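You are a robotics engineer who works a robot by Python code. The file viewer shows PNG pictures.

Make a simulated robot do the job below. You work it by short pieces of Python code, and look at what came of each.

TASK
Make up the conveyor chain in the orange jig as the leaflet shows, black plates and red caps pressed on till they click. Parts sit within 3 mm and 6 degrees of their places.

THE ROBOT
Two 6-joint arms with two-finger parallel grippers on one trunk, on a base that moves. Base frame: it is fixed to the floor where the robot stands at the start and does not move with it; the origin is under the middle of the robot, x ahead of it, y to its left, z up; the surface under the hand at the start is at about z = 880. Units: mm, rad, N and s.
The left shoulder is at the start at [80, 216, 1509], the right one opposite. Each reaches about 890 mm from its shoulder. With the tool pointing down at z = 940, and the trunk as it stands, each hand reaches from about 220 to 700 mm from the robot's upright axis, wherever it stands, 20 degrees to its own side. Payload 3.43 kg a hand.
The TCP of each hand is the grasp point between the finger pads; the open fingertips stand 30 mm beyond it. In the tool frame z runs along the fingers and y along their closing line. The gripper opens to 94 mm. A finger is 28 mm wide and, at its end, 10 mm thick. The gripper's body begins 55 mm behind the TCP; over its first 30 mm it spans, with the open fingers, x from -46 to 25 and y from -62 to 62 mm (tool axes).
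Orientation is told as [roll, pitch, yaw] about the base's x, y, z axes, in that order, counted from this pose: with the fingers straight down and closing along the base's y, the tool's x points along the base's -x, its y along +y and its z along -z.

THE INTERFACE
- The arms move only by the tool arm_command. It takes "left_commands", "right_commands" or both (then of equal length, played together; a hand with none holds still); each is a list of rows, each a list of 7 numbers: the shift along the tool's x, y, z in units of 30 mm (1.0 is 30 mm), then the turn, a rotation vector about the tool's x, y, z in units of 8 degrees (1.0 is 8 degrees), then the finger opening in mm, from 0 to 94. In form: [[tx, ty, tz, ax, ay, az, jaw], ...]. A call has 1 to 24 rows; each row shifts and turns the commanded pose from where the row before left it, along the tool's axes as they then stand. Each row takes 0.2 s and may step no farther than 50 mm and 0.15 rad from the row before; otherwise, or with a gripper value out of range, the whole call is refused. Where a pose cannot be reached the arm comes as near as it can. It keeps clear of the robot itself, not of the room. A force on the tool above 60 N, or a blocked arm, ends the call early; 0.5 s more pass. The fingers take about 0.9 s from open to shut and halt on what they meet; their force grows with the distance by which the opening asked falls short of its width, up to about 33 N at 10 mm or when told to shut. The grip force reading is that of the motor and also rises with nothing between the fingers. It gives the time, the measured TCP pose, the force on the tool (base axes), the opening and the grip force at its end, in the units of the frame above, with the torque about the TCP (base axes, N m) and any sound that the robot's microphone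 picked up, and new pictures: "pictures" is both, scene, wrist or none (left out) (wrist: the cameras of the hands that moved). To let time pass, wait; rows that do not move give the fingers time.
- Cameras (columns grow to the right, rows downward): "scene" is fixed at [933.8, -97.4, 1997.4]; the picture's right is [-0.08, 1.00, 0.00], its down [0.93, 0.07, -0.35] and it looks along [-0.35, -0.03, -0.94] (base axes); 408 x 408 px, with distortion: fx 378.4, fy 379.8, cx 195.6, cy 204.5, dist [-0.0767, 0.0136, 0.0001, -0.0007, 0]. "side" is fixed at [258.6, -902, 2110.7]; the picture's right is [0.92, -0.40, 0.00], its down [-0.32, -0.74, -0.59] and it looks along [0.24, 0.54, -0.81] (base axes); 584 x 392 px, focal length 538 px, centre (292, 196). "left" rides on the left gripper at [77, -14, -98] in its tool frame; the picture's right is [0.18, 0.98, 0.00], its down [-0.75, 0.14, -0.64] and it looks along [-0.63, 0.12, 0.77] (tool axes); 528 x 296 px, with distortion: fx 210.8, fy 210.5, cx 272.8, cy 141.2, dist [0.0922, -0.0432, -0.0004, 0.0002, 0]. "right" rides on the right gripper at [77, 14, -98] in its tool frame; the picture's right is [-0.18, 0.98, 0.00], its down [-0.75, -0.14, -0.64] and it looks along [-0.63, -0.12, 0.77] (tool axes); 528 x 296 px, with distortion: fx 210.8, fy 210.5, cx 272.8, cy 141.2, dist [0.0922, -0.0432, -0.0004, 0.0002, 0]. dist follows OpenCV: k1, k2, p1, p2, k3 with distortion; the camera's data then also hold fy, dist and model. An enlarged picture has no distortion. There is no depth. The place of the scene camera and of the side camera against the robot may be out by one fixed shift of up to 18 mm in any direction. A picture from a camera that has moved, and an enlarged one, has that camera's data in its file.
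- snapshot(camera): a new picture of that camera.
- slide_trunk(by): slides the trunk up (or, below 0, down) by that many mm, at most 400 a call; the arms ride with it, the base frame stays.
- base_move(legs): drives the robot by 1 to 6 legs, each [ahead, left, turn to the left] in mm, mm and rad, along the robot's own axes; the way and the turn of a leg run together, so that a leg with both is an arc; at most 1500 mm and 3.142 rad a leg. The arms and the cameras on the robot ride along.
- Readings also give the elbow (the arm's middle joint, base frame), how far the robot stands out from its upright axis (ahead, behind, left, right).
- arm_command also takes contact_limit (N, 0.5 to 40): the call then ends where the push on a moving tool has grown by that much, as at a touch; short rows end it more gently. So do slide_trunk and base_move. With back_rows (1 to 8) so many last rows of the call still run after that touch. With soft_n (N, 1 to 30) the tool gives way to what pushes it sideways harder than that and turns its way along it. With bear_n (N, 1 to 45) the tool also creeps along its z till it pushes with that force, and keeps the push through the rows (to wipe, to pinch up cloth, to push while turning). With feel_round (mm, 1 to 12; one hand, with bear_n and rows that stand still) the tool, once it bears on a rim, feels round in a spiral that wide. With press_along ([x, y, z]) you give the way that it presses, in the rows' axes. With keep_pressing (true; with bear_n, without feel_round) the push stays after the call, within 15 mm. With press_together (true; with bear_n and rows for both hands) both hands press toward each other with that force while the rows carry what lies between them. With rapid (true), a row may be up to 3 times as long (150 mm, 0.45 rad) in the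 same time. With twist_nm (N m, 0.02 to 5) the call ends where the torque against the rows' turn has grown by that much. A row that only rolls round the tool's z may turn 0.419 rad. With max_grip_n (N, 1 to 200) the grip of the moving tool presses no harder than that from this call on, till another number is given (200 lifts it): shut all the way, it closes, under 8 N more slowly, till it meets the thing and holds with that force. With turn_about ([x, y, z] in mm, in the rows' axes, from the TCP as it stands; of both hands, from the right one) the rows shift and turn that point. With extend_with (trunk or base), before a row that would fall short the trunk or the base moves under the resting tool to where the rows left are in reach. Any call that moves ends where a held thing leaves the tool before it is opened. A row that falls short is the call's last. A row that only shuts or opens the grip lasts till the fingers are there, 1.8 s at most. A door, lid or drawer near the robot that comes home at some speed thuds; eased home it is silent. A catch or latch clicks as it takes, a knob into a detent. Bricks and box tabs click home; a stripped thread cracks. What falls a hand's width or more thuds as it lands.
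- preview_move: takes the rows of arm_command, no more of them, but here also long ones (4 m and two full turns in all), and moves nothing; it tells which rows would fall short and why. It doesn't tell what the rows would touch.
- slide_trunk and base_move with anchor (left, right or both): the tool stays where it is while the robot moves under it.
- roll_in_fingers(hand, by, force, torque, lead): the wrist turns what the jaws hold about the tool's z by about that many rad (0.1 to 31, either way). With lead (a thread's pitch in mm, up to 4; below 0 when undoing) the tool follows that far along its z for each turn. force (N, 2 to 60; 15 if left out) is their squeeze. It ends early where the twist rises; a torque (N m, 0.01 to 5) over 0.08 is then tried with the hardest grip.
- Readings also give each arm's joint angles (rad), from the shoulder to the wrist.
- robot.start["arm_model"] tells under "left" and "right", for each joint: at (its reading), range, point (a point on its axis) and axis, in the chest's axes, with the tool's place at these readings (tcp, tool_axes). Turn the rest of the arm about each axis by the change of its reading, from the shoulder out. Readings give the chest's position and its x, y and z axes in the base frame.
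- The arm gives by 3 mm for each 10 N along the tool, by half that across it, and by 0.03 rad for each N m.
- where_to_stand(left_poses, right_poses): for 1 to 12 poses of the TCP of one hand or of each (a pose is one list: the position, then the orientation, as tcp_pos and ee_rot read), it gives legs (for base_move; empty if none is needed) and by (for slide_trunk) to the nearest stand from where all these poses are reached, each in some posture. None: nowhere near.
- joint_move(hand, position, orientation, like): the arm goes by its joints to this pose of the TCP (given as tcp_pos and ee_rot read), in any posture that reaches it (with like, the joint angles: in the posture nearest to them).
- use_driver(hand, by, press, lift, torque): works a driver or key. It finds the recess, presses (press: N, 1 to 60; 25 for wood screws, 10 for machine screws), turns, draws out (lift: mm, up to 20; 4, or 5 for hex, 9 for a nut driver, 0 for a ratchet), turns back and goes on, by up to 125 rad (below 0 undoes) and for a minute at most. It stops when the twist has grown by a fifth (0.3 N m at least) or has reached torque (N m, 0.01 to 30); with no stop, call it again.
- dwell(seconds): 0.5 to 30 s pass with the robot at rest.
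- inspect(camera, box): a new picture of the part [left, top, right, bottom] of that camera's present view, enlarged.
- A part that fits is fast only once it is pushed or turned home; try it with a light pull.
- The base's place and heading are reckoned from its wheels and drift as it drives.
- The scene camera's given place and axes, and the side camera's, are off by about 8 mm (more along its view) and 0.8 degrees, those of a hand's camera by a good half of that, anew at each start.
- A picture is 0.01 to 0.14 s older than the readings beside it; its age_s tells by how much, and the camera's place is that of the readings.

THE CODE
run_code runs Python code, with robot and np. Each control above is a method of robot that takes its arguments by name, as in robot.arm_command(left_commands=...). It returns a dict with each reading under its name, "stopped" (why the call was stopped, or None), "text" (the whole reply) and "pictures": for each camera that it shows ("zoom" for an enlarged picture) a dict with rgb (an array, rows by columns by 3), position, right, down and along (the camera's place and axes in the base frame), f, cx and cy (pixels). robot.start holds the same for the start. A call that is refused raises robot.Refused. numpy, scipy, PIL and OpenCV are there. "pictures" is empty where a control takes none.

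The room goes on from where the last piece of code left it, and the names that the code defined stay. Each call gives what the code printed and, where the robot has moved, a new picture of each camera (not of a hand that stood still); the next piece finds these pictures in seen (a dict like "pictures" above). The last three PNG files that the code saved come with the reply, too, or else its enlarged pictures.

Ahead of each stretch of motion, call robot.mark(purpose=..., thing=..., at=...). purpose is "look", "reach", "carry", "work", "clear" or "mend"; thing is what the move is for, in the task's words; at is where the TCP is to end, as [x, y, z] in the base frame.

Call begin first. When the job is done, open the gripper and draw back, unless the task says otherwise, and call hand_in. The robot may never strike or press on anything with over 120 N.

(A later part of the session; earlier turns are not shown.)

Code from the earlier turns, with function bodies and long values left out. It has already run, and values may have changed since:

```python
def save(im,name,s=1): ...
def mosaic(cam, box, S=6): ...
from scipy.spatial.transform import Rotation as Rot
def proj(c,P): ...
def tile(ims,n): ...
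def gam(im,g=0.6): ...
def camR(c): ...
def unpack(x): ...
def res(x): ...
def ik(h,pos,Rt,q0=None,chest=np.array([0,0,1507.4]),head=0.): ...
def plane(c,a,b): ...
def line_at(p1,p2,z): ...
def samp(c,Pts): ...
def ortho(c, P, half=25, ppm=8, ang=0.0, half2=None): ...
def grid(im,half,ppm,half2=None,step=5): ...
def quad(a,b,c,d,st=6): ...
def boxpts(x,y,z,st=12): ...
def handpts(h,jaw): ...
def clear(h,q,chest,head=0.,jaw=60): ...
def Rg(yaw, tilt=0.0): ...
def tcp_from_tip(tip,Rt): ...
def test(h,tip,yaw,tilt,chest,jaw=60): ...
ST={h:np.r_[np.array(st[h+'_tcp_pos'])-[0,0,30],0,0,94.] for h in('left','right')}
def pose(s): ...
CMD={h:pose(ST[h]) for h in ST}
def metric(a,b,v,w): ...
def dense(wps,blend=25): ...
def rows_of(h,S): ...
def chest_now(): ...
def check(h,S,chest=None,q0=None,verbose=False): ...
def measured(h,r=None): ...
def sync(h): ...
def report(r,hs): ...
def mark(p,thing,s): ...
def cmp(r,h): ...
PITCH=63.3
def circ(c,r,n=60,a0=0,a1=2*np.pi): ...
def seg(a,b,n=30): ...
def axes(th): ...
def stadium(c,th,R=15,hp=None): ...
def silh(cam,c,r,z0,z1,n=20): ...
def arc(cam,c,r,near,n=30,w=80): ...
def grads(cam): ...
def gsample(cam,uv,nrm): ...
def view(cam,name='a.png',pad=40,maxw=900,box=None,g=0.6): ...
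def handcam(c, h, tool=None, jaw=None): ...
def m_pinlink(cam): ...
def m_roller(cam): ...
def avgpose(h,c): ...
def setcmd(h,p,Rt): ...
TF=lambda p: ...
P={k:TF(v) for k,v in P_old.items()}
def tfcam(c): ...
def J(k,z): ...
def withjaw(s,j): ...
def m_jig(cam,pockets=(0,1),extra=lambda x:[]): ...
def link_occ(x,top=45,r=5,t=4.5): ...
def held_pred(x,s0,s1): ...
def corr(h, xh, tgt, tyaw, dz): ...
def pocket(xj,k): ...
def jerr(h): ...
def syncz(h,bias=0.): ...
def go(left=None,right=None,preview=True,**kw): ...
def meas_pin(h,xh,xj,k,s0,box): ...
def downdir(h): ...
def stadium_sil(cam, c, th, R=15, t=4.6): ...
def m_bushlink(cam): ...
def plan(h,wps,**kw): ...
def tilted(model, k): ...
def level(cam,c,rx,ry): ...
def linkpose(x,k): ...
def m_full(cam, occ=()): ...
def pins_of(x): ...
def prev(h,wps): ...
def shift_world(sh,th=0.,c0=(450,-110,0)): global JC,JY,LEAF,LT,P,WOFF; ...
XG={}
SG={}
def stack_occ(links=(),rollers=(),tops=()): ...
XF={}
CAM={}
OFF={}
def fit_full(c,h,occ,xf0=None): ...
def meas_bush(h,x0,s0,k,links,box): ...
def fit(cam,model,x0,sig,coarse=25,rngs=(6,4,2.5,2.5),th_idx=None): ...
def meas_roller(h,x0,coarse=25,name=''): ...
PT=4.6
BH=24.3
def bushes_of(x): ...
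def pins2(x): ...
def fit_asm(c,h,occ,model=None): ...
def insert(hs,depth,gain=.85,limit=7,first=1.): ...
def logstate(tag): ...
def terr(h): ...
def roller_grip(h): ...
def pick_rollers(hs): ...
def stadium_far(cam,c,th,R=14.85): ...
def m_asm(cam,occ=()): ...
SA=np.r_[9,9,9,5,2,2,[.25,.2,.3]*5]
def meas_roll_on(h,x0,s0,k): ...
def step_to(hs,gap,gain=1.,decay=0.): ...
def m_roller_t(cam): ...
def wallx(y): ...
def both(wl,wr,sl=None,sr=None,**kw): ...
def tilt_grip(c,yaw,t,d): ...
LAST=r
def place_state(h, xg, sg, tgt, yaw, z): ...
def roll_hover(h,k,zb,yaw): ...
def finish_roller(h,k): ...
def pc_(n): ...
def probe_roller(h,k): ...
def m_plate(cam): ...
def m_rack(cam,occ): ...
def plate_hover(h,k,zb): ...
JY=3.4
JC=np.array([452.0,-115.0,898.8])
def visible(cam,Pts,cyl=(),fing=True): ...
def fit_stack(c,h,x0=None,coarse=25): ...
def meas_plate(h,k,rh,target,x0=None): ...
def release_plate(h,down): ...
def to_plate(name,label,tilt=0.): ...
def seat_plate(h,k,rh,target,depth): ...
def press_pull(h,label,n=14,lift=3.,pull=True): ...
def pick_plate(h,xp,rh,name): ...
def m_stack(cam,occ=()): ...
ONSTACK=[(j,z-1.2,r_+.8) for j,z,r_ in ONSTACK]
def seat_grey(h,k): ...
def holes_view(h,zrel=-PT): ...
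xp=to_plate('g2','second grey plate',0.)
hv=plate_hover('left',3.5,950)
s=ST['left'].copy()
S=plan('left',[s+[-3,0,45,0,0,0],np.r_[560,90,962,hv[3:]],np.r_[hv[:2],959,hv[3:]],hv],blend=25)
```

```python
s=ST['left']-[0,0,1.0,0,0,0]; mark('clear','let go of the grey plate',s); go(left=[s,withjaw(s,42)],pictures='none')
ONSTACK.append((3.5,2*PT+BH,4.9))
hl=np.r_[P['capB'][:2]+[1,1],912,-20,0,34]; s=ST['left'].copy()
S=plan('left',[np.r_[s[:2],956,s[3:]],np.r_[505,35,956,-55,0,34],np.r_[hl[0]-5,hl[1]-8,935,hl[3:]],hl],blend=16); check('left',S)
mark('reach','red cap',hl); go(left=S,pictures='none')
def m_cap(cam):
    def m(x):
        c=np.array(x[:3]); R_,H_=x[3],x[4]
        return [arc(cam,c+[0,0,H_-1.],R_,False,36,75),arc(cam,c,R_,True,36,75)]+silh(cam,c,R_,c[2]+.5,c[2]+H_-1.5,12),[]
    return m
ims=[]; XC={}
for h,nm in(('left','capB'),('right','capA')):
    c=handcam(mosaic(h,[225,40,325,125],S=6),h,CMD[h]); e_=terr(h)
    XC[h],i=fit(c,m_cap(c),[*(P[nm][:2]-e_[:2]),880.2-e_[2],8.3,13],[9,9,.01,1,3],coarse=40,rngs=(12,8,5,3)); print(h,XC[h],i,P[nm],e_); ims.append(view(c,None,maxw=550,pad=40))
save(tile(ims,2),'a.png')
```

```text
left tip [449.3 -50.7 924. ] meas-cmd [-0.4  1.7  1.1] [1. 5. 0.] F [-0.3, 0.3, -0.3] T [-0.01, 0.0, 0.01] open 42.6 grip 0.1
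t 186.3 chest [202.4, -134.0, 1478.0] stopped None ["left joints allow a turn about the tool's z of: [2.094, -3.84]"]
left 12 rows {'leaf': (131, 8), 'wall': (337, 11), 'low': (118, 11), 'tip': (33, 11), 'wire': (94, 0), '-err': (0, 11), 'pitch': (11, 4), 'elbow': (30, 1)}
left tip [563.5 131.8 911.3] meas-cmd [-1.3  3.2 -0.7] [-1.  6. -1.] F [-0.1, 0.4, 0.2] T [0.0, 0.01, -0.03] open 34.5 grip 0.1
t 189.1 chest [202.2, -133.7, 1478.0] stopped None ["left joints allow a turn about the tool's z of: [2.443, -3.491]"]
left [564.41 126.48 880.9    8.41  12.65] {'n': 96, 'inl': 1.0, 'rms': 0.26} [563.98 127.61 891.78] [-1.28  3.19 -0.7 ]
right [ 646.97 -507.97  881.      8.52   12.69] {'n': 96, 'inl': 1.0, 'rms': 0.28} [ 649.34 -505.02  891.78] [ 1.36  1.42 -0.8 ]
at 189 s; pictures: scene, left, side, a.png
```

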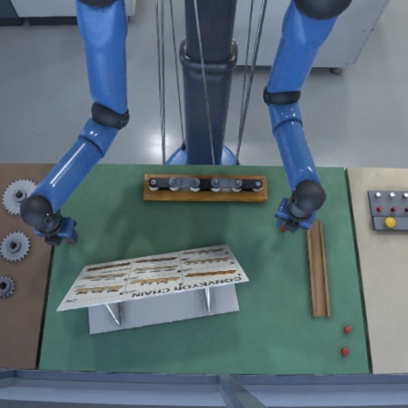

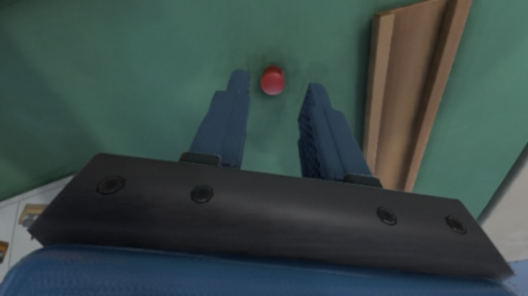

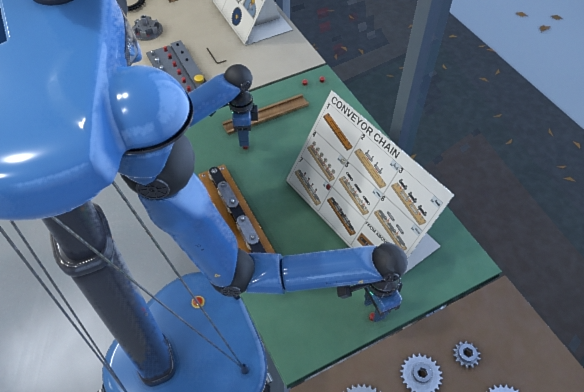

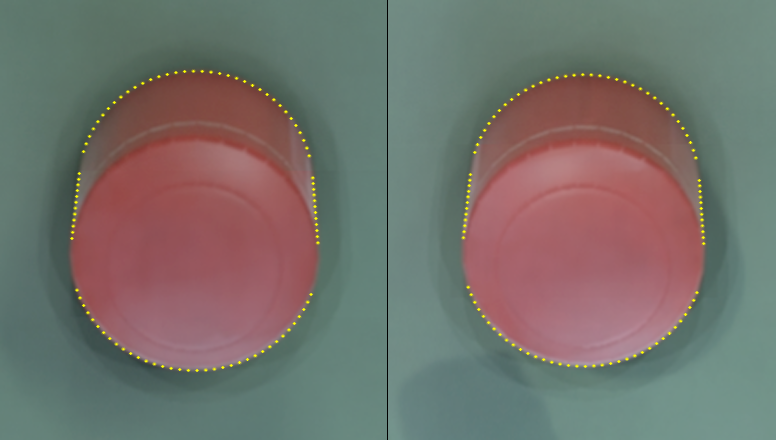

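```python
CD=[8.46,12.67]; CS=[9,9,.7,.01,.02]
CB={'left':[225,35,325,125],'right':[225,35,325,125]}
def meas_cap(h,x0,coarse=30,name='',zs=.7):
    c=handcam(mosaic(h,CB[h],S=6),h,CMD[h]); x,i=fit(c,m_cap(c),np.r_[x0[:3],CD],[9,9,zs,.01,.02],coarse=coarse,rngs=(10,7,4,3)); print(h,name,x[:3],i); CAM[h]=c; assert i['inl']>.7; return x
def pick_caps(hs):
    G={}
    for h in hs:
        x=XC[h][:3]+.4*terr(h); t=ST[h][4]; _,v=axes(ST[h][3]); d=min(7,14*np.tan(np.radians(t))) if t>0 else 0
        G[h]=np.r_[x[:2]+v[:2]*d,x[2]+2.6+14*np.sin(np.radians(t)),ST[h][3:]]
    W={h:[np.r_[G[h][:2],min(899+G[h][2]-883,ST[h][2]-3),G[h][3:]],G[h]] for h in hs}
    n=max(len(plan(h,W[h],v=14,blend=6)) for h in hs); SS={h:plan(h,W[h],v=14,blend=6,n=n) for h in hs}
    for h in hs: check(h,SS[h])
    mark('reach','red cap',G[hs[0]])
    r=go(**{h:np.vstack([SS[h],withjaw(G[h],6),withjaw(G[h],6)]) for h in hs},pictures='none')
    for h in hs:
        assert 13<r[h+'_opening']<19
        XG[h]=meas_cap(h,np.r_[XC[h][:2],880.2-terr(h)[2]],25,'gripped',.3); SG[h]=ST[h].copy(); print('  in hand',XG[h][:3]-ST[h][:3])
def cap_hover(h,k,yaw,zb=950): return place_state(h,XG[h],SG[h],J(k,0),yaw,zb)
pick_caps(['left','right'])
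ims=[view(CAM[h],None,maxw=350) for h in ST]
hl=cap_hover('left',4,0); hr=cap_hover('right',1,0); sl,sr=ST['left'].copy(),ST['right'].copy()
SL,SR=both([sl+[-3,-3,55,0,0,0],hl+[15,15,18,0,0,0],hl],[sr+[-8,8,50,0,0,0],np.r_[545,-330,965,0,0,6],hr+[5,-8,16,0,0,0],hr],blend=22); check('left',SL); check('right',SR)
mark('carry','red caps onto the outer pins',hl)
r=go(left=SL,right=SR,pictures='none')
save(tile(ims,2),'a.png')
```

```text
left 5 rows {'leaf': (129, 4), 'wall': (337, 0), 'low': (89, 4), 'tip': (4, 4), 'wire': (263, 4), '-err': (0, 4), 'pitch': (23, 0), 'elbow': (60, 0)}
right 5 rows {'leaf': (69, 4), 'wall': (297, 0), 'low': (89, 4), 'tip': (4, 4), 'wire': (344, 4), '-err': (0, 4), 'pitch': (25, 0), 'elbow': (93, 0)}
left tip [562.4 127.3 884.2] meas-cmd [-1.3 -0.5  1. ] [-1.  6. -2.] F [0.1, 1.0, 0.6] T [0.01, -0.03, -0.02] open 16.1 grip 30.0
right tip [ 649.1 -507.1  880.7] meas-cmd [ 1.7  0.4 -2.6] [-2.  3.  0.] F [-0.2, 0.0, 1.1] T [-0.01, -0.01, -0.04] open 16.2 grip 32.6
t 191.2 chest [202.1, -133.9, 1478.0] stopped None ["left joints allow a turn about the tool's z of: [2.443, -3.491]", "right joints allow a turn about the tool's z of: [3.316, -2.443]"]
left gripped [566.48 126.79 879.41] {'n': 45, 'inl': 0.98, 'rms': 0.33}
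  in hand [ 2.58 -0.97 -3.81]
right gripped [ 646.17 -507.11  882.69] {'n': 50, 'inl': 0.9, 'rms': 0.19}
  in hand [-1.34  0.3  -0.59]
left 12 rows {'leaf': (130, 0), 'wall': (339, 0), 'low': (99, 0), 'tip': (14, 0), 'wire': (87, 11), '-err': (0, 11), 'pitch': (9, 8), 'elbow': (24, 9)}
right 12 rows {'leaf': (76, 0), 'wall': (300, 0), 'low': (104, 0), 'tip': (19, 0), 'wire': (83, 11), '-err': (0, 11), 'pitch': (6, 6), 'elbow': (30, 9)}
left tip [441.6 -18.2 955. ] meas-cmd [-2.   1.9  1.2] [ 2. -0. -5.] F [1.2, 0.0, -0.6] T [-0.01, 0.0, -0.02] open 16.1 grip 30.3
right tip [ 459.8 -209.9  948.2] meas-cmd [ 0.8  0.2 -2.4] [0. 1. 0.] F [0.0, -0.8, -0.1] T [0.01, -0.01, -0.05] open 16.2 grip 33.1
t 194.1 chest [201.9, -133.8, 1478.0] stopped None ["left joints allow a turn about the tool's z of: [3.491, -2.443]", "right joints allow a turn about the tool's z of: [2.269, -3.665]"]
at 194 s; pictures: scene, right, left, side, a.png
```

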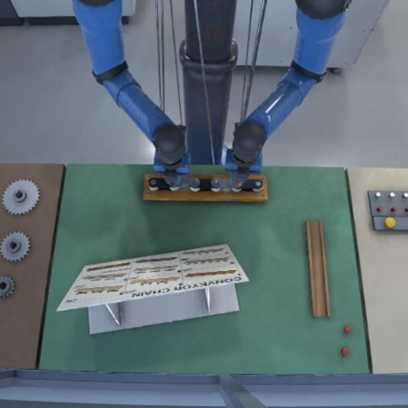

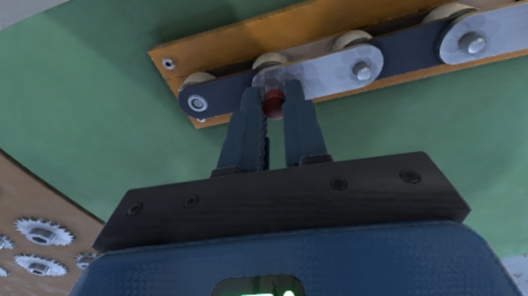

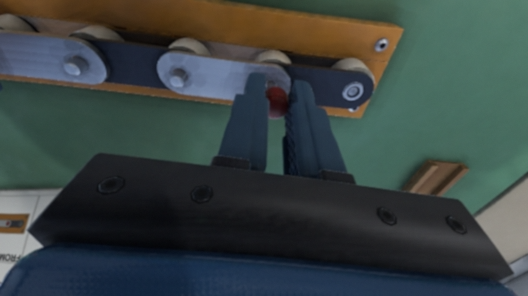

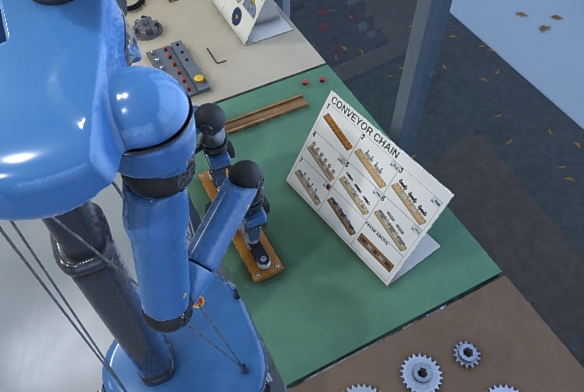

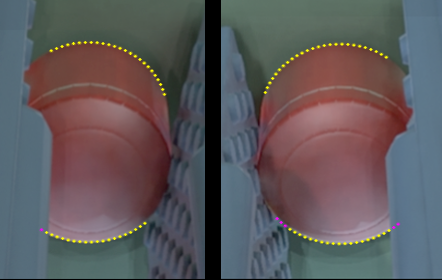

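```python
CAPS=set(); GZ=2*PT+BH+.3
def m_top(cam,occ=()):
    masks={}
    def m(x):
        c=np.array(x[:3]); u,v=axes(x[3]); cv=[]; cyl=list(occ); W=39.8
        if not masks: masks['side']=np.sign((cam['position']-c)@v); masks['ends']=[s for s in(1,-1) if s*(cam['position']-c)@u<185]
        side=masks['side']; cv+=[seg(c-u*185-side*v*W,c+u*185-side*v*W,60)]
        for s in masks['ends']: cv+=[seg(c+s*u*189.4-v*38,c+s*u*189.4+v*38,16)]
        bs,lk=bushes_of(x); pn=pins2(x)
        for l in lk: cv+=[(a[::2],b[::2]) for a,b in stadium(l[:3]+[0,0,BH+x[27]],l[3],14.85)]
        for k in(0,5): cv+=[circ(bs[k]+[0,0,BH+x[27]],7.85,30),circ(bs[k]+[0,0,BH+x[27]],4.88,30)]
        for k in range(2):
            o=x[21+3*k:24+3*k]; gc=c+u*((2*k-1)*PITCH+o[0])+v*o[1]+[0,0,GZ+x[28]]; cv+=stadium(gc,x[3]+o[2],14.96); uu,_=axes(x[3]+o[2])
            cyl+=[(*(gc+uu*s)[:2],15.8,gc[2]-5,gc[2]-.4) for s in np.linspace(-PITCH/2,PITCH/2,9)]
        for k,p in enumerate(pn):
            if k+1 in CAPS: cyl.append((p[0],p[1],9.3,p[2]+GZ,p[2]+GZ+15)); continue
            cv+=silh(cam,p,4.44,p[2]+GZ+.5,p[2]+42.3,12)+[arc(cam,p+[0,0,44],3.24,False,20,50),circ(p+[0,0,44],3.2,30),arc(cam,p+[0,0,GZ+x[28]-.2],4.9,True,20,70)]; cyl.append((p[0],p[1],3.9,p[2],p[2]+43))
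        cyl+=[(p[0],p[1],17.8,p[2],p[2]+18.5) for p in bs]
        return cv,cyl
    return tilted(m,4)
STP=np.r_[SA,[.25,.25,.3]*2,.3,.3]
def fit_top(c,h,occ):
    best=None; e_=terr(h); keep=c.get('marks',[])
    for dz in(0,-1.5,1.5):
        c['marks']=[]; xf,i=fit(c,m_top(c,occ),np.r_[JC-e_+[0,0,dz],JY,np.zeros(25)],STP,rngs=(9,6,4,2.5,2.5),coarse=28)
        if best is None or i['inl']>best[1]['inl']: best=(xf,i,c['marks'])
        if i['inl']>.8: break
    c['marks']=keep+best[2]; return best[:2]
def meas_cap_on(h,k):
    c=handcam(mosaic(h,[90,0,450,150],S=5),h,CMD[h]); y,d=held_pred(XG[h],SG[h],ST[h])
    xf,i=fit_top(c,h,[(y[0],y[1],9.2,y[2]-.5,y[2]+14)]); print(h,'top',xf[:6],xf[15:21],xf[27:],i)
    xh,i=fit(c,m_cap(c),y,[9,9,.05,.01,.02],coarse=0,rngs=(5,3)); print('  cap vs grip',xh[:3]-y[:3],i)
    Rm=Rot.from_rotvec([xf[4]/1000,xf[5]/1000,0]).as_matrix(); t=Rm@(pins2(xf)[k-1]+[0,0,44]-xf[:3])+xf[:3]
    off=t-y[:3]; print('  pin top - cap bottom',off,'track',terr(h)); XF[h]=xf; CAM[h]=c; return off
for h in ST:
    c=handcam(mosaic(h,CB[h],S=6),h,CMD[h]); y,d=held_pred(XG[h],SG[h],ST[h])
    x,i=fit(c,m_cap(c),y,[9,9,9,.005,.01],coarse=0,rngs=(5,3,3)); print(h,'free depth',x[:3]-y[:3],i)
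K={'left':4,'right':1}
for h in K: OFF[h]=meas_cap_on(h,K[h])
save(tile([view(CAM[h],None,maxw=1200) for h in('left','right')],1),'a.png')
```

```text
left free depth [-0.05 -0.09  0.26] {'n': 46, 'inl': 0.91, 'rms': 0.32}
right free depth [ 0.14  0.02 -0.05] {'n': 50, 'inl': 0.8, 'rms': 0.42}
left top [ 453.87 -118.08  897.93    3.95    0.57    2.94] [-0.1  -0.01  0.01  0.09 -0.11 -0.16] [-0.01 -0.08] {'n': 405, 'inl': 0.88, 'rms': 0.45}
  cap vs grip [ 0.11 -0.06  0.  ] {'n': 45, 'inl': 0.96, 'rms': 0.32}
  pin top - cap bottom [ 1.06 -3.07 -7.8 ] track [-2.01  1.89  1.19]
right top [ 451.34 -116.64  900.65    3.46    1.2     2.44] [-0.02  0.18 -0.42  0.   -0.    0.  ] [-0.08 -0.21] {'n': 397, 'inl': 0.82, 'rms': 0.5}
  cap vs grip [0.16 0.04 0.  ] {'n': 49, 'inl': 0.84, 'rms': 0.47}
  pin top - cap bottom [-0.49 -1.71 -5.28] track [ 0.83  0.18 -2.39]
at 194 s; pictures: a.png
```

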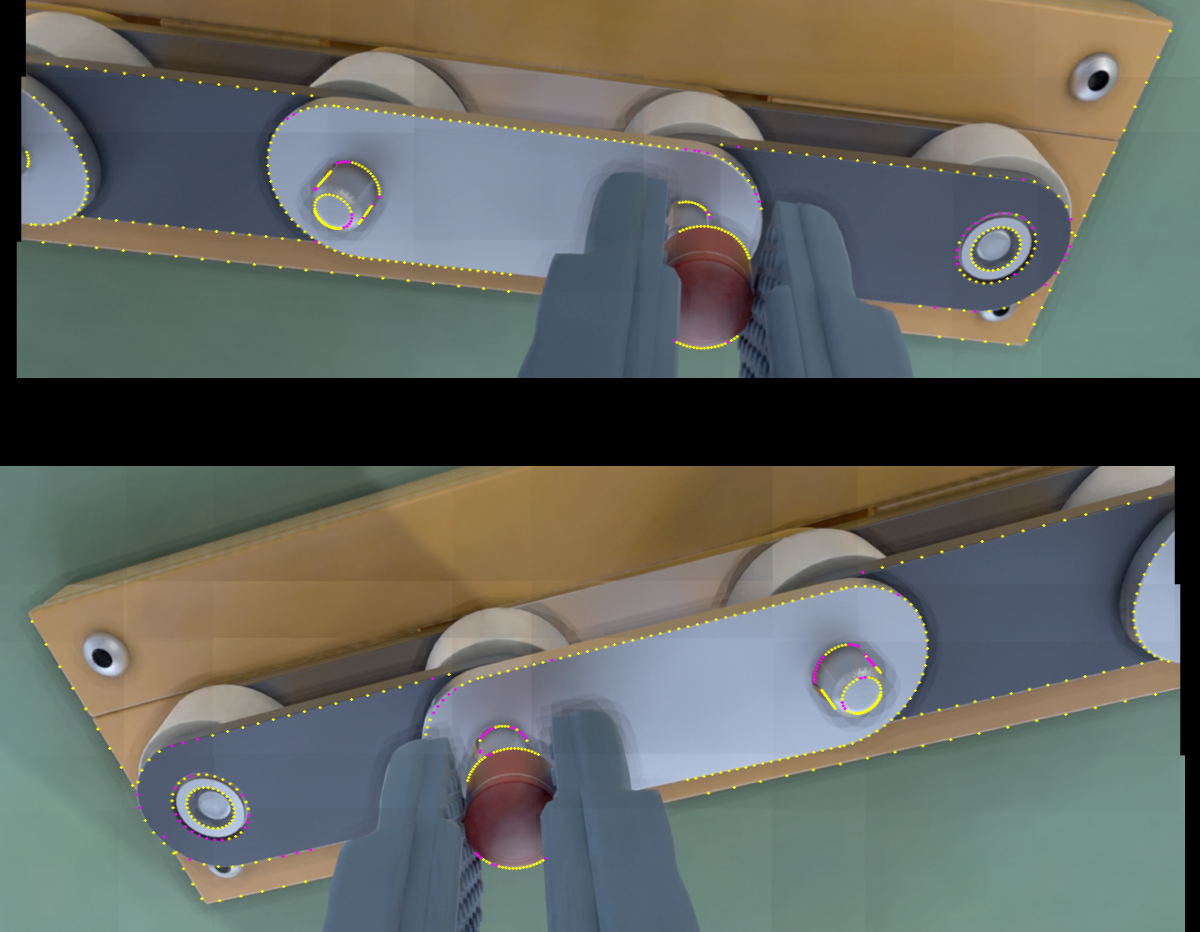

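```python
def seat_caps(hs):
    step_to(hs,2.5,decay=.3)
    for h in hs: OFF[h]=meas_cap_on(h,K[h])
    if max(np.abs(OFF[h][:2]).max() for h in hs)>1.3:
        step_to(hs,1.6,gain=.9)
        for h in hs: OFF[h]=meas_cap_on(h,K[h])
    assert max(np.abs(OFF[h][:2]).max() for h in hs)<1.3
    return insert(hs,10.6,gain=.9,limit=7,first=.8)
r=seat_caps(['left','right'])
save(tile([gam(mosaic(h,[215,35,335,130],S=4)['rgb']) for h in('left','right')],2),'a.png')
```

```text
left tip [443.6 -20.5 949.2] meas-cmd [-0.5  2.1  0.7] [ 2. -0. -5.] F [0.2, 0.3, -0.1] T [-0.02, -0.04, 0.03] open 16.1 grip 30.3
right tip [ 460.7 -211.   946.9] meas-cmd [ 2.1  0.8 -0.9] [-2.  3.  0.] F [0.0, 0.3, -0.2] T [0.03, 0.0, 0.0] open 16.2 grip 32.7
t 194.8 chest [202.2, -133.9, 1478.0] stopped None ["left joints allow a turn about the tool's z of: [3.491, -2.443]", "right joints allow a turn about the tool's z of: [2.269, -3.665]"]
left top [ 452.85 -117.97  898.25    3.99    0.69    3.05] [-0.   -0.   -0.    0.06 -0.12 -0.17] [-0.05 -0.11] {'n': 397, 'inl': 0.87, 'rms': 0.48}
  cap vs grip [ 0.11 -0.06  0.  ] {'n': 45, 'inl': 0.96, 'rms': 0.34}
  pin top - cap bottom [-0.48 -0.49 -2.17] track [-0.47  2.09  0.68]
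right top [ 450.1  -116.48  900.58    3.5     1.57    2.63] [-0.05  0.4   0.26 -0.   -0.    0.  ] [-0.13 -0.11] {'n': 388, 'inl': 0.83, 'rms': 0.49}
  cap vs grip [0.16 0.05 0.  ] {'n': 49, 'inl': 0.86, 'rms': 0.35}
  pin top - cap bottom [-0.82  0.11 -2.61] track [ 2.07  0.84 -0.91]
left tip [442.2 -20.8 946.1] meas-cmd [-1.3  2.2 10.3] [ 2.  2. -5.] F [-0.1, 0.3, 0.2] T [0.01, -0.01, -0.01] open 16.1 grip 30.0
right tip [ 457.6 -211.1  940.6] meas-cmd [-0.3  0.6  6. ] [-2.  3.  0.] F [-0.2, -0.7, 0.3] T [0.0, -0.02, 0.0] open 16.2 grip 32.5
t 196.4 chest [202.0, -133.9, 1477.9] stopped stopped in row 6 (right hand): the force on the tool changed by as much as was asked; the commanded pose now lies on the row's line, as far along as the tool got ["left joints allow a turn about the tool's z of: [3.491, -2.443]", "right joints allow a turn about the tool's z of: [2.269, -3.665]", "stopped in row 6 (right hand): the force on the tool changed by as much as was asked; the commanded pose now lies on the row's line, as far along as the tool got"]
below target top: {'left': np.float64(0.3), 'right': np.float64(4.6)}
at 196 s; pictures: scene, right, left, side, a.png
```

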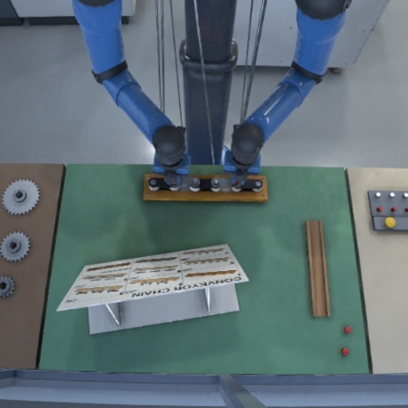

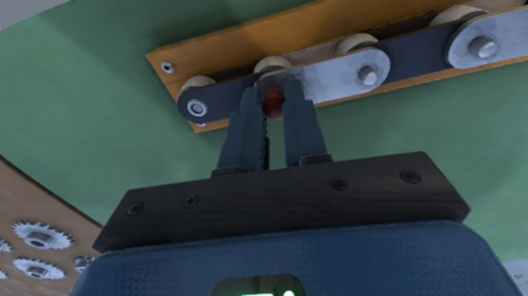

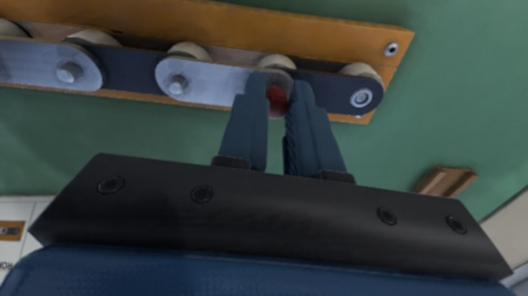

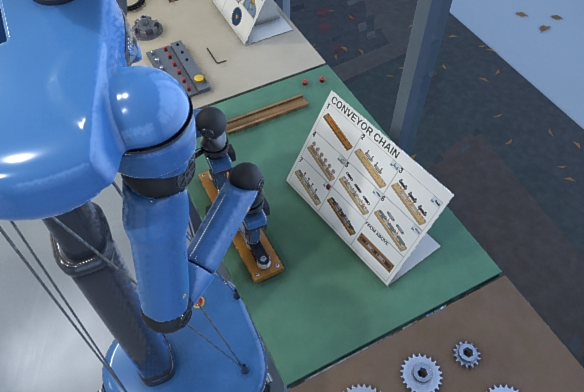

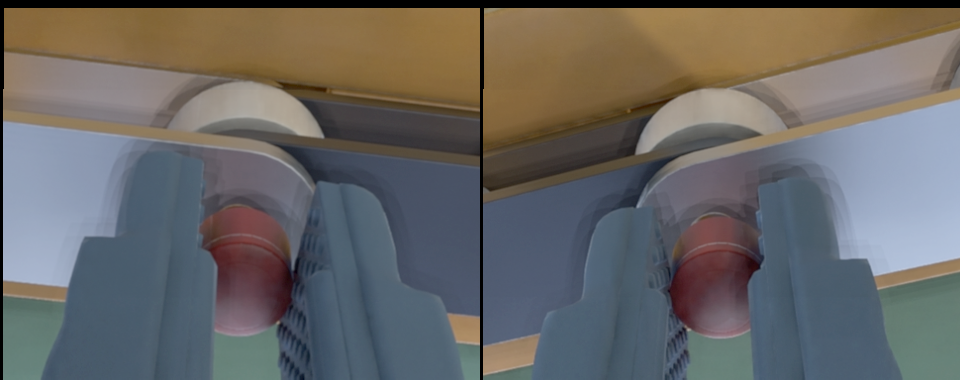

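```python
for h in K: OFF[h]=meas_cap_on(h,K[h])
ims=[]
for h in K:
    c=CAM[h]; y,d=held_pred(XG[h],SG[h],ST[h]); uv=proj(c,y[:3])[0]; ims.append(view(c,None,maxw=600,box=[uv[0]-130,uv[1]-130,uv[0]+130,uv[1]+130]))
save(tile(ims,2),'a.png')
```

```text
left top [ 453.34 -118.    900.66    3.97   -0.02    1.74] [ 0.   -0.   -0.    0.1  -0.17 -0.21] [-0.07 -0.11] {'n': 372, 'inl': 0.84, 'rms': 0.49}
  cap vs grip [ 0.01 -0.12  0.01] {'n': 46, 'inl': 0.78, 'rms': 0.6}
  pin top - cap bottom [ 0.38 -0.02  2.59] track [-1.34  2.23 -0.  ]
right top [ 451.06 -116.77  897.68    3.45    0.8     2.16] [ 0.03  0.19 -0.23  0.    0.    0.  ] [-0.14 -0.17] {'n': 359, 'inl': 0.89, 'rms': 0.49}
  cap vs grip [0.11 0.07 0.  ] {'n': 49, 'inl': 0.69, 'rms': 0.49}
  pin top - cap bottom [ 0.27 -0.21  1.78] track [-0.29  0.64 -0.  ]
at 196 s; pictures: a.png
```

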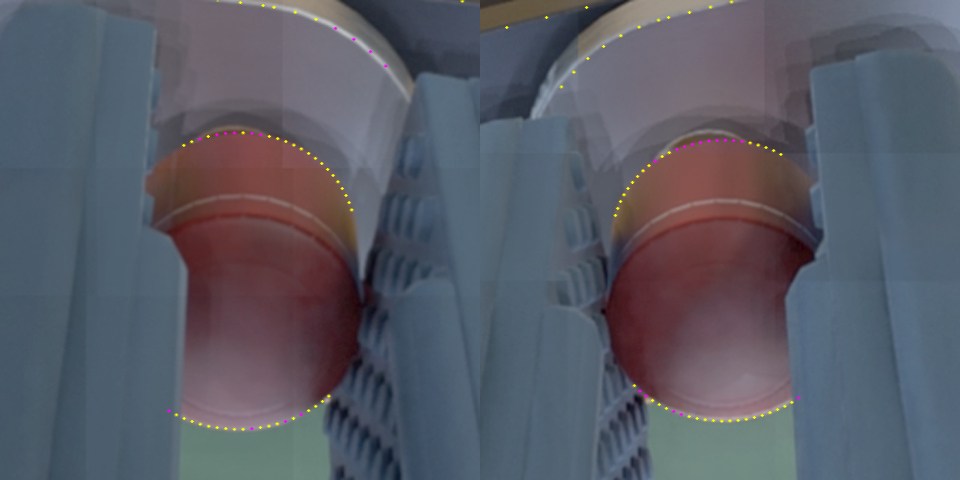

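```python
def press(h,n,rows=6,dxy=(0,0),label='red cap'):
    s=ST[h]+[dxy[0],dxy[1],0,0,0,0]; mark('work','press the %s on till it clicks'%label,s-[0,0,8,0,0,0])
    r=go(**{h:[s]*rows},bear_n=n,press_along=downdir(h),pictures='none'); syncz(h); return r
r=press('right',14,6,(.2,-.15))
OFF['right']=meas_cap_on('right',1)
save(gam(mosaic('right',[215,35,335,130],S=4)['rgb']),'a.png')
```

```text
right tip [ 458.6 -209.8  934.6] meas-cmd [ 0.4  2.1 -6. ] [-4.  1.  0.] F [-0.4, -4.4, 13.2] T [-0.1, 0.04, 0.04] open 16.2 grip 33.1
t 197.8 chest [201.0, -134.5, 1478.5] stopped None ["right joints allow a turn about the tool's z of: [2.269, -3.665]", 'heard: snap']
right top [ 451.14 -116.54  897.98    3.4     0.28    3.48] [ 0.12  0.19 -0.23 -0.    0.    0.  ] [-0.02 -0.17] {'n': 346, 'inl': 0.86, 'rms': 0.47}
  cap vs grip [ 0.21  0.02 -0.  ] {'n': 49, 'inl': 0.78, 'rms': 0.54}
  pin top - cap bottom [0.12 0.27 8.13] track [ 0.41  2.09 -0.  ]
at 198 s; pictures: scene, right, side, a.png
```

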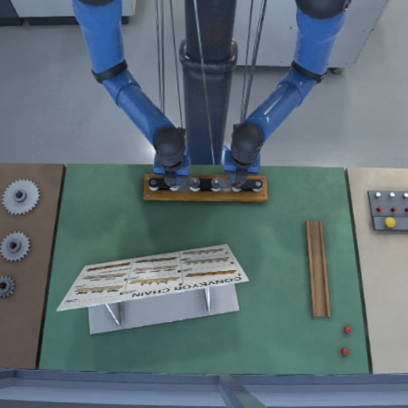

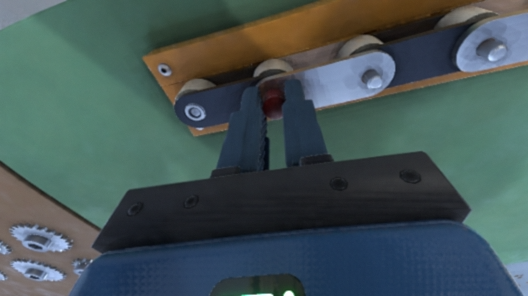

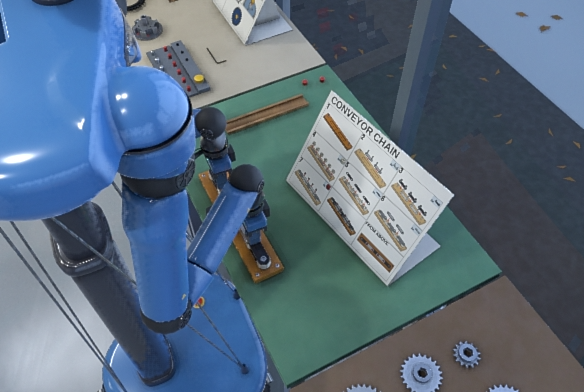

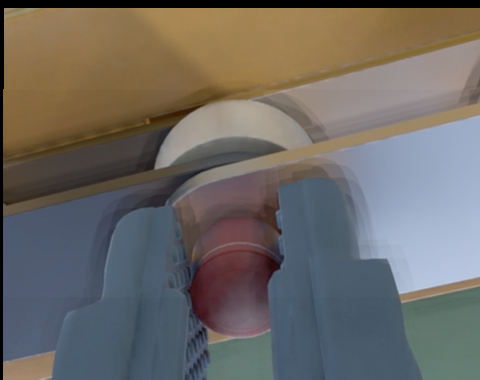

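```python
r=press('left',14,6,(.3,0))
OFF['left']=meas_cap_on('left',4)
print(r['right_wrist_force'])
Sd=mosaic('side',[195,165,275,275],S=6)
save(tile([gam(mosaic('left',[215,35,335,130],S=4)['rgb']),gam(Sd['rgb'])],2),'a.png')
```

```text
left tip [442.  -21.5 937.4] meas-cmd [-2.   1.5 -8.7] [ 4. -4. -5.] F [2.4, 4.2, 12.3] T [0.09, -0.06, 0.01] open 16.1 grip 30.0
t 199.2 chest [200.7, -134.2, 1478.7] stopped None ["left joints allow a turn about the tool's z of: [3.491, -2.443]", 'heard: snap']
left top [ 453.54 -117.86  898.87    4.01    1.03    3.1 ] [ 0.    0.   -0.    0.01 -0.13 -0.17] [ 0.   -0.12] {'n': 354, 'inl': 0.8, 'rms': 0.52}
  cap vs grip [0.07 0.   0.  ] {'n': 45, 'inl': 0.87, 'rms': 0.49}
  pin top - cap bottom [ 0.3  -0.02  9.6 ] track [-2.04  1.53 -0.  ]
[1.1, -4.0, 11.8]
at 199 s; pictures: scene, left, side, a.png
```

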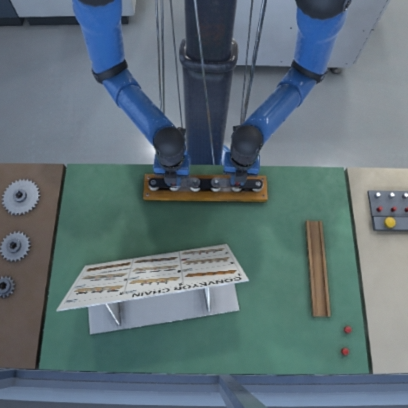

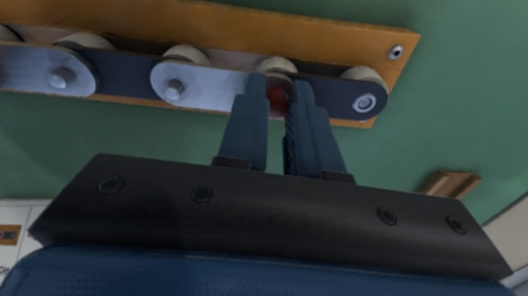

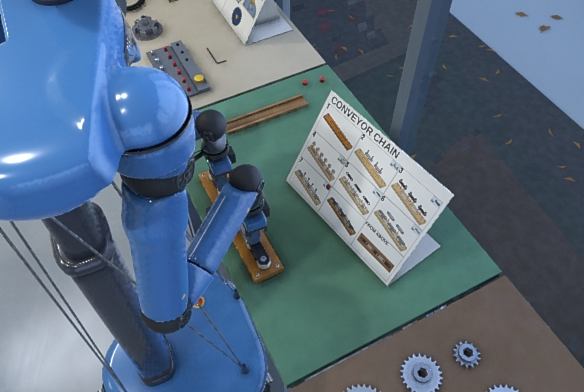

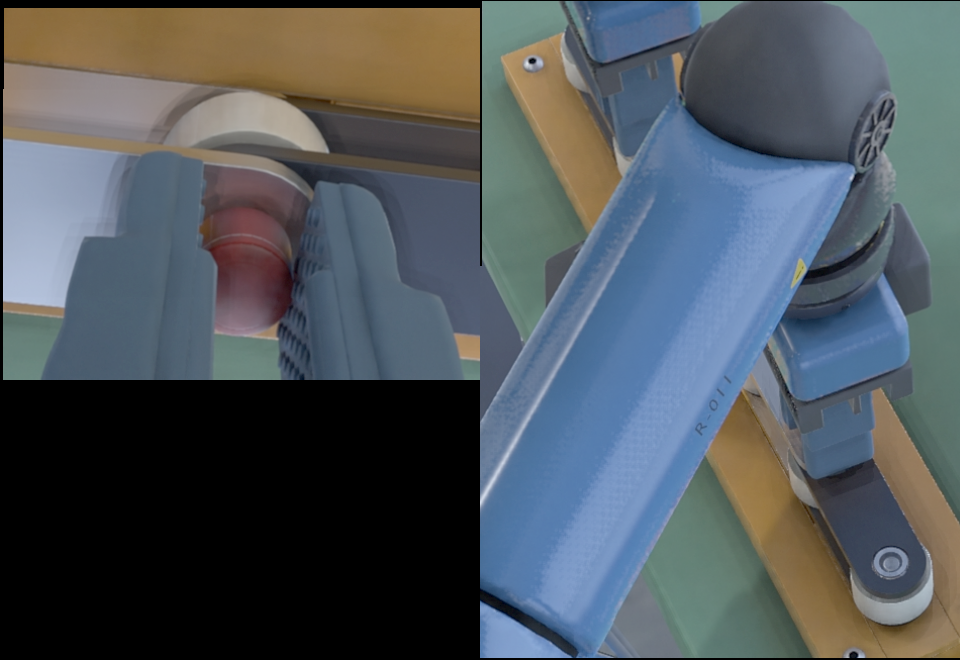

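```python
def pull(hs,lift=2.2):
    SS={}; Z0={}
    for h in hs:
        F=LAST[h+'_wrist_force'][2]; Z0[h]=(measured(h)[0]+30*measured(h)[1][:,2])[2]; ST[h][2]=Z0[h]-.3*F; CMD[h]=pose(ST[h])
        s1=ST[h].copy(); s1[2]=Z0[h]+lift; SS[h]=[(ST[h]+s1)/2,s1,s1,s1]
    mark('work','light pull on the red cap',SS[hs[0]][-1]); r=go(**SS,pictures='none')
    for h in hs: print(h,'pull',r[h+'_mean force'],'rose',round((measured(h)[0]+30*measured(h)[1][:,2])[2]-Z0[h],1))
pull(['left','right'])
for h in K: OFF[h]=meas_cap_on(h,K[h])
save(tile([gam(mosaic(h,[215,35,335,130],S=4)['rgb']) for h in('left','right')],2),'a.png')
```

```text
left tip [442.1 -21.5 937.5] meas-cmd [-1.7  1.6 -2.1] [ 1.  2. -4.] F [-0.7, 0.1, -2.9] T [0.01, 0.02, 0.0] open 16.1 grip 30.1
right tip [ 458.5 -208.6  935.6] meas-cmd [ 0.4  3.3 -1.2] [-4.  2.  0.] F [-0.1, -2.1, -5.5] T [-0.07, 0.01, -0.01] open 16.2 grip 32.8
t 200.1 chest [202.3, -135.4, 1477.4] stopped None ["left joints allow a turn about the tool's z of: [3.491, -2.443]", "right joints allow a turn about the tool's z of: [2.269, -3.665]"]
left pull [-0.56, 0.53, -2.46] rose 0.1
right pull [-0.57, -2.02, -4.54] rose 1.0
left top [ 453.68 -117.7   900.95    4.02    1.83    0.49] [ 0.    0.    0.   -0.07 -0.2  -0.25] [-0.04 -0.17] {'n': 354, 'inl': 0.83, 'rms': 0.5}
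  cap vs grip [-0.   -0.05 -0.01] {'n': 45, 'inl': 0.82, 'rms': 0.58}
  pin top - cap bottom [0.28 0.03 9.54] track [-1.74  1.63 -2.1 ]
right top [ 451.07 -116.83  900.27    3.37   -0.71    3.73] [ 0.23  0.14 -0.18  0.    0.   -0.  ] [-0.09 -0.18] {'n': 347, 'inl': 0.86, 'rms': 0.49}
  cap vs grip [ 0.19 -0.03  0.  ] {'n': 49, 'inl': 0.78, 'rms': 0.4}
  pin top - cap bottom [0.   0.13 8.31] track [ 0.41  3.29 -1.2 ]
at 200 s; pictures: scene, side, a.png
```

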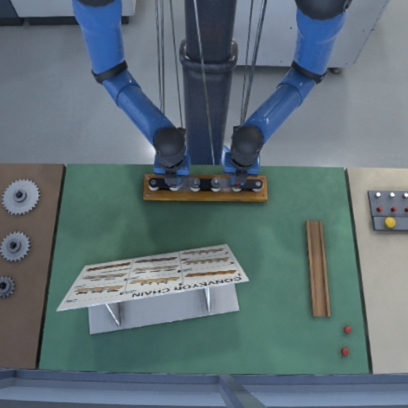

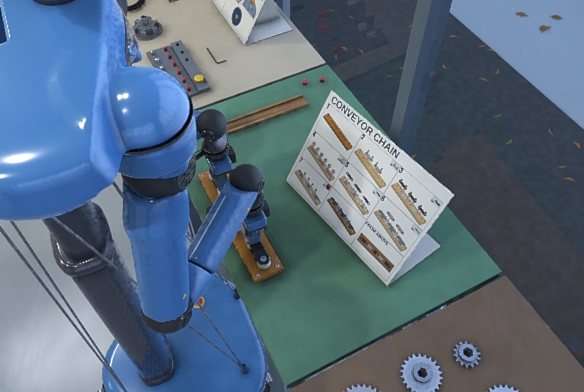

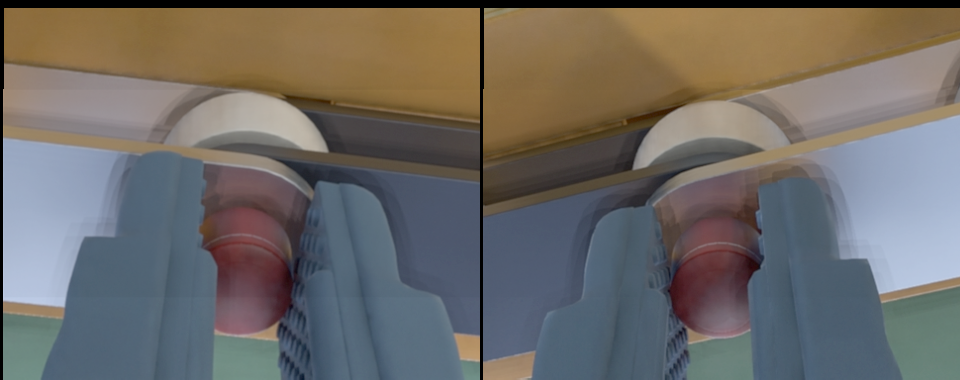

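```python
CAPS|={1,4}
sl=ST['left']-[0,0,1.2,0,0,0]; sr=ST['right']-[0,0,1.6,0,0,0]
for k,yaw,t in((2,-45,15),(3,-35,28)):
    w=np.r_[J(k,958),yaw,t,6]; print(k,prev('left',[np.r_[sl[:2],965,sl[3:]],w+[30,30,10,0,0,0],w+[-4,-4,0,0,0,0],w-[0,0,20,0,0,0]]))
mark('clear','let go of the red caps',sl)
r=go(left=[sl,withjaw(sl,34)],right=[sr,withjaw(sr,34)],pictures='none')
sl,sr=ST['left'].copy(),ST['right'].copy()
hl=np.r_[P['capC'][:2]+[-2,-1],914,20,15,34]; park=np.r_[560.,-400,985,0,10,60]
SL,SR=both([np.r_[sl[:2],966,sl[3:]],np.r_[560,90,966,8,8,34],np.r_[hl[0]-35,hl[1]-20,945,hl[3:]],hl],[np.r_[sr[:2],966,sr[3:]],np.r_[510,-290,975,0,5,34],park],blend=16); check('left',SL); check('right',SR)
mark('reach','third red cap (left); right hand draws back',hl)
r=go(left=SL,right=SR,pictures='none')
h='left'; e_=terr(h); XC[h]=meas_cap(h,np.r_[P['capC'][:2]-e_[:2],880.2-e_[2]],45)
Sd=mosaic('scene',[138,165,275,208],S=6)
save(tile([view(CAM[h],None,maxw=300),gam(Sd['rgb'])],2),'a.png')
```

```text
2 every row is in reach
3 every row is in reach
left tip [442.9 -21.5 936.8] meas-cmd [-0.9  1.6 -1.6] [1. 3. 3.] F [-0.3, 0.9, 0.1] T [0.0, -0.03, 0.01] open 34.1 grip 0.0
right tip [ 458.8 -208.5  935.8] meas-cmd [0.7 3.4 0.6] [-3.  2.  0.] F [-0.5, -1.1, 0.4] T [0.01, -0.03, -0.02] open 34.0 grip 0.1
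t 201.0 chest [201.8, -135.5, 1477.7] stopped None ["left joints allow a turn about the tool's z of: [3.491, -2.443]", "right joints allow a turn about the tool's z of: [2.269, -3.665]"]
left 15 rows {'leaf': (119, 6), 'wall': (76, 14), 'low': (110, 14), 'tip': (31, 14), 'wire': (87, 0), '-err': (0, 14), 'pitch': (13, 1), 'elbow': (24, 1)}
right 15 rows {'leaf': (159, 14), 'wall': (397, 14), 'low': (148, 0), 'tip': (63, 0), 'wire': (83, 0), '-err': (0, 14), 'pitch': (9, 2), 'elbow': (26, 9)}
left tip [843.2 308.3 914.6] meas-cmd [2.  2.2 0.6] [1. 6. 1.] F [0.3, 0.6, 0.4] T [0.0, 0.02, 0.02] open 34.1 grip 0.1
right tip [ 560.6 -397.9  984.7] meas-cmd [ 0.6  2.3 -0.3] [-5.  1. -4.] F [-0.6, -1.1, -0.6] T [0.02, 0.04, -0.01] open 60.1 grip 0.0
t 204.5 chest [202.0, -135.2, 1477.7] stopped None ["left joints allow a turn about the tool's z of: [2.967, -2.967]", "right joints allow a turn about the tool's z of: [3.142, -2.793]"]
left  [844.33 306.01 880.49] {'n': 96, 'inl': 0.99, 'rms': 0.27}
at 204 s; pictures: scene, right, left, side, a.png
```

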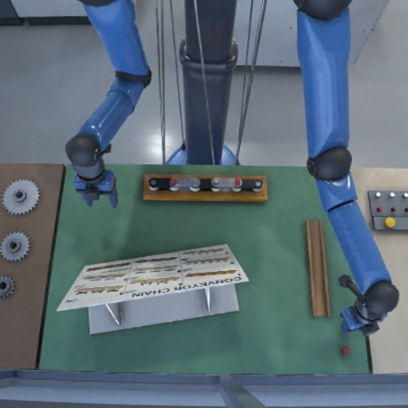

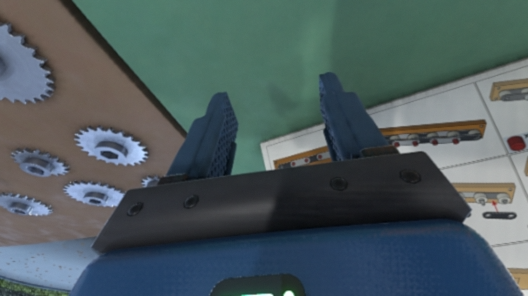

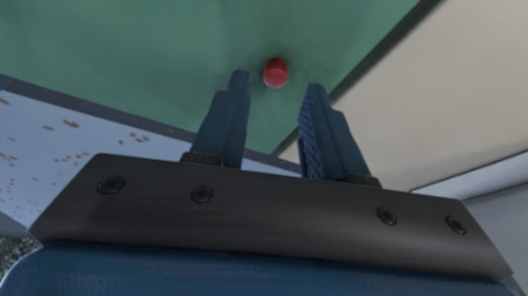

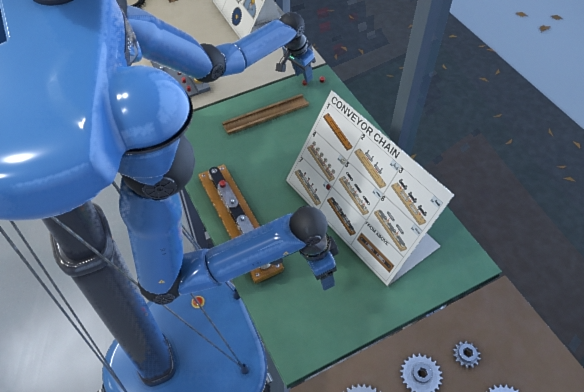

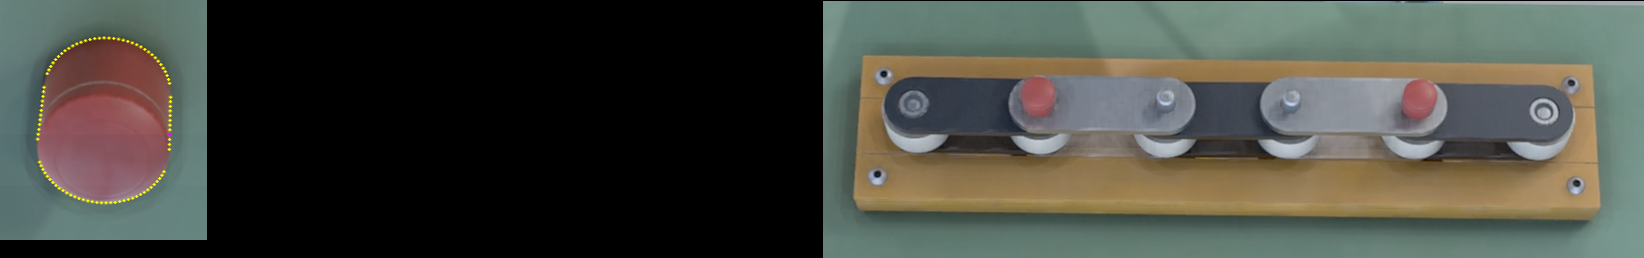

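```python
def m_cap(cam):
    def m(x):
        c=np.array(x[:3]); R_,H_=x[3],x[4]; d=cam['position']-c; tn=np.hypot(d[0],d[1])/(d[2]-12)
        far=arc(cam,c+[0,0,H_-1.],R_,False,36,75) if tn*1.8<2.15 else arc(cam,c+[0,0,H_+.8],6.3,False,24,35)
        return [far,arc(cam,c,R_,True,36,75)]+silh(cam,c,R_,c[2]+.5,c[2]+H_-1.5,12),[]
    return m
def pick_cap(h):
    x=XC[h][:3]+.4*terr(h); x[2]=(x[2]+880.2-.6*terr(h)[2])/2; t=ST[h][4]; _,v=axes(ST[h][3])
    G=np.r_[x[:2]+v[:2]*8.5,x[2]+2.4+14*np.sin(np.radians(t)),ST[h][3:]]
    S=plan(h,[np.r_[G[:2],min(G[2]+15,ST[h][2]-3),G[3:]],G],v=14,blend=6); check(h,S)
    mark('reach','red cap',G)
    r=go(**{h:np.vstack([S,withjaw(G,6),withjaw(G,6)])},pictures='none'); assert 13<r[h+'_opening']<19
    XG[h]=meas_cap(h,np.r_[XC[h][:2],880.2-terr(h)[2]],25,'gripped',.7); SG[h]=ST[h].copy(); print('  in hand',XG[h][:3]-ST[h][:3],'table by reading',880.2-terr(h)[2])
pick_cap('left'); im0=view(CAM['left'],None,maxw=350)
hl=cap_hover('left',2,-40); hl[:2]+=[1,-1.5]; sl=ST['left'].copy()
S=plan('left',[sl+[-8,-3,50,0,0,0],np.r_[570,70,970,-20,15,6],hl+[6,6,16,0,0,0],hl],blend=22); check('left',S)
mark('carry','red cap onto the second pin',hl)
r=go(left=S,pictures='none'); K={'left':2}
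OFF['left']=meas_cap_on('left',2)
save(tile([view(CAM['left'],None,maxw=1000),im0],2)[:,:1380],'a.png')
```

```text
left 5 rows {'leaf': (219, 2), 'wall': (64, 2), 'low': (83, 4), 'tip': (4, 4), 'wire': (540, 0), '-err': (0, 4), 'pitch': (76, 0), 'elbow': (70, 4)}
left tip [851.8 311.1 884.4] meas-cmd [-1.1  1.3 -1.9] [ 1.  8. -1.] F [-0.1, -0.5, -0.5] T [0.02, -0.01, 0.02] open 15.9 grip 32.6
t 206.8 chest [202.2, -135.1, 1477.7] stopped None ["left joints allow a turn about the tool's z of: [2.967, -2.967]"]
left gripped [846.26 307.06 882.07] {'n': 48, 'inl': 0.85, 'rms': 0.32}
  in hand [-6.85 -2.75 -4.23] table by reading 882.0824910183399
left 18 rows {'leaf': (112, 12), 'wall': (67, 0), 'low': (99, 0), 'tip': (20, 0), 'wire': (52, 17), '-err': (0, 17), 'pitch': (32, 8), 'elbow': (26, 13)}
left tip [ 459.  -150.2  954.4] meas-cmd [-1.6  2.5  0.2] [-2.  1.  3.] F [0.1, 0.0, -0.5] T [0.0, -0.01, -0.01] open 15.9 grip 32.5
t 210.9 chest [201.8, -134.9, 1477.7] stopped None ["left joints allow a turn about the tool's z of: [3.142, -2.618]"]
left top [ 452.96 -117.52  898.8     3.3    -2.2    -0.07] [ 0.48  0.09 -0.11 -0.15 -0.12 -0.15] [-0.19 -0.11] {'n': 406, 'inl': 0.8, 'rms': 0.47}
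  cap vs grip [ 0.13 -0.09 -0.  ] {'n': 49, 'inl': 0.86, 'rms': 0.26}
  pin top - cap bottom [ 0.02 -0.44 -6.93] track [-1.63  2.46  0.19]
at 211 s; pictures: scene, left, side, a.png
```

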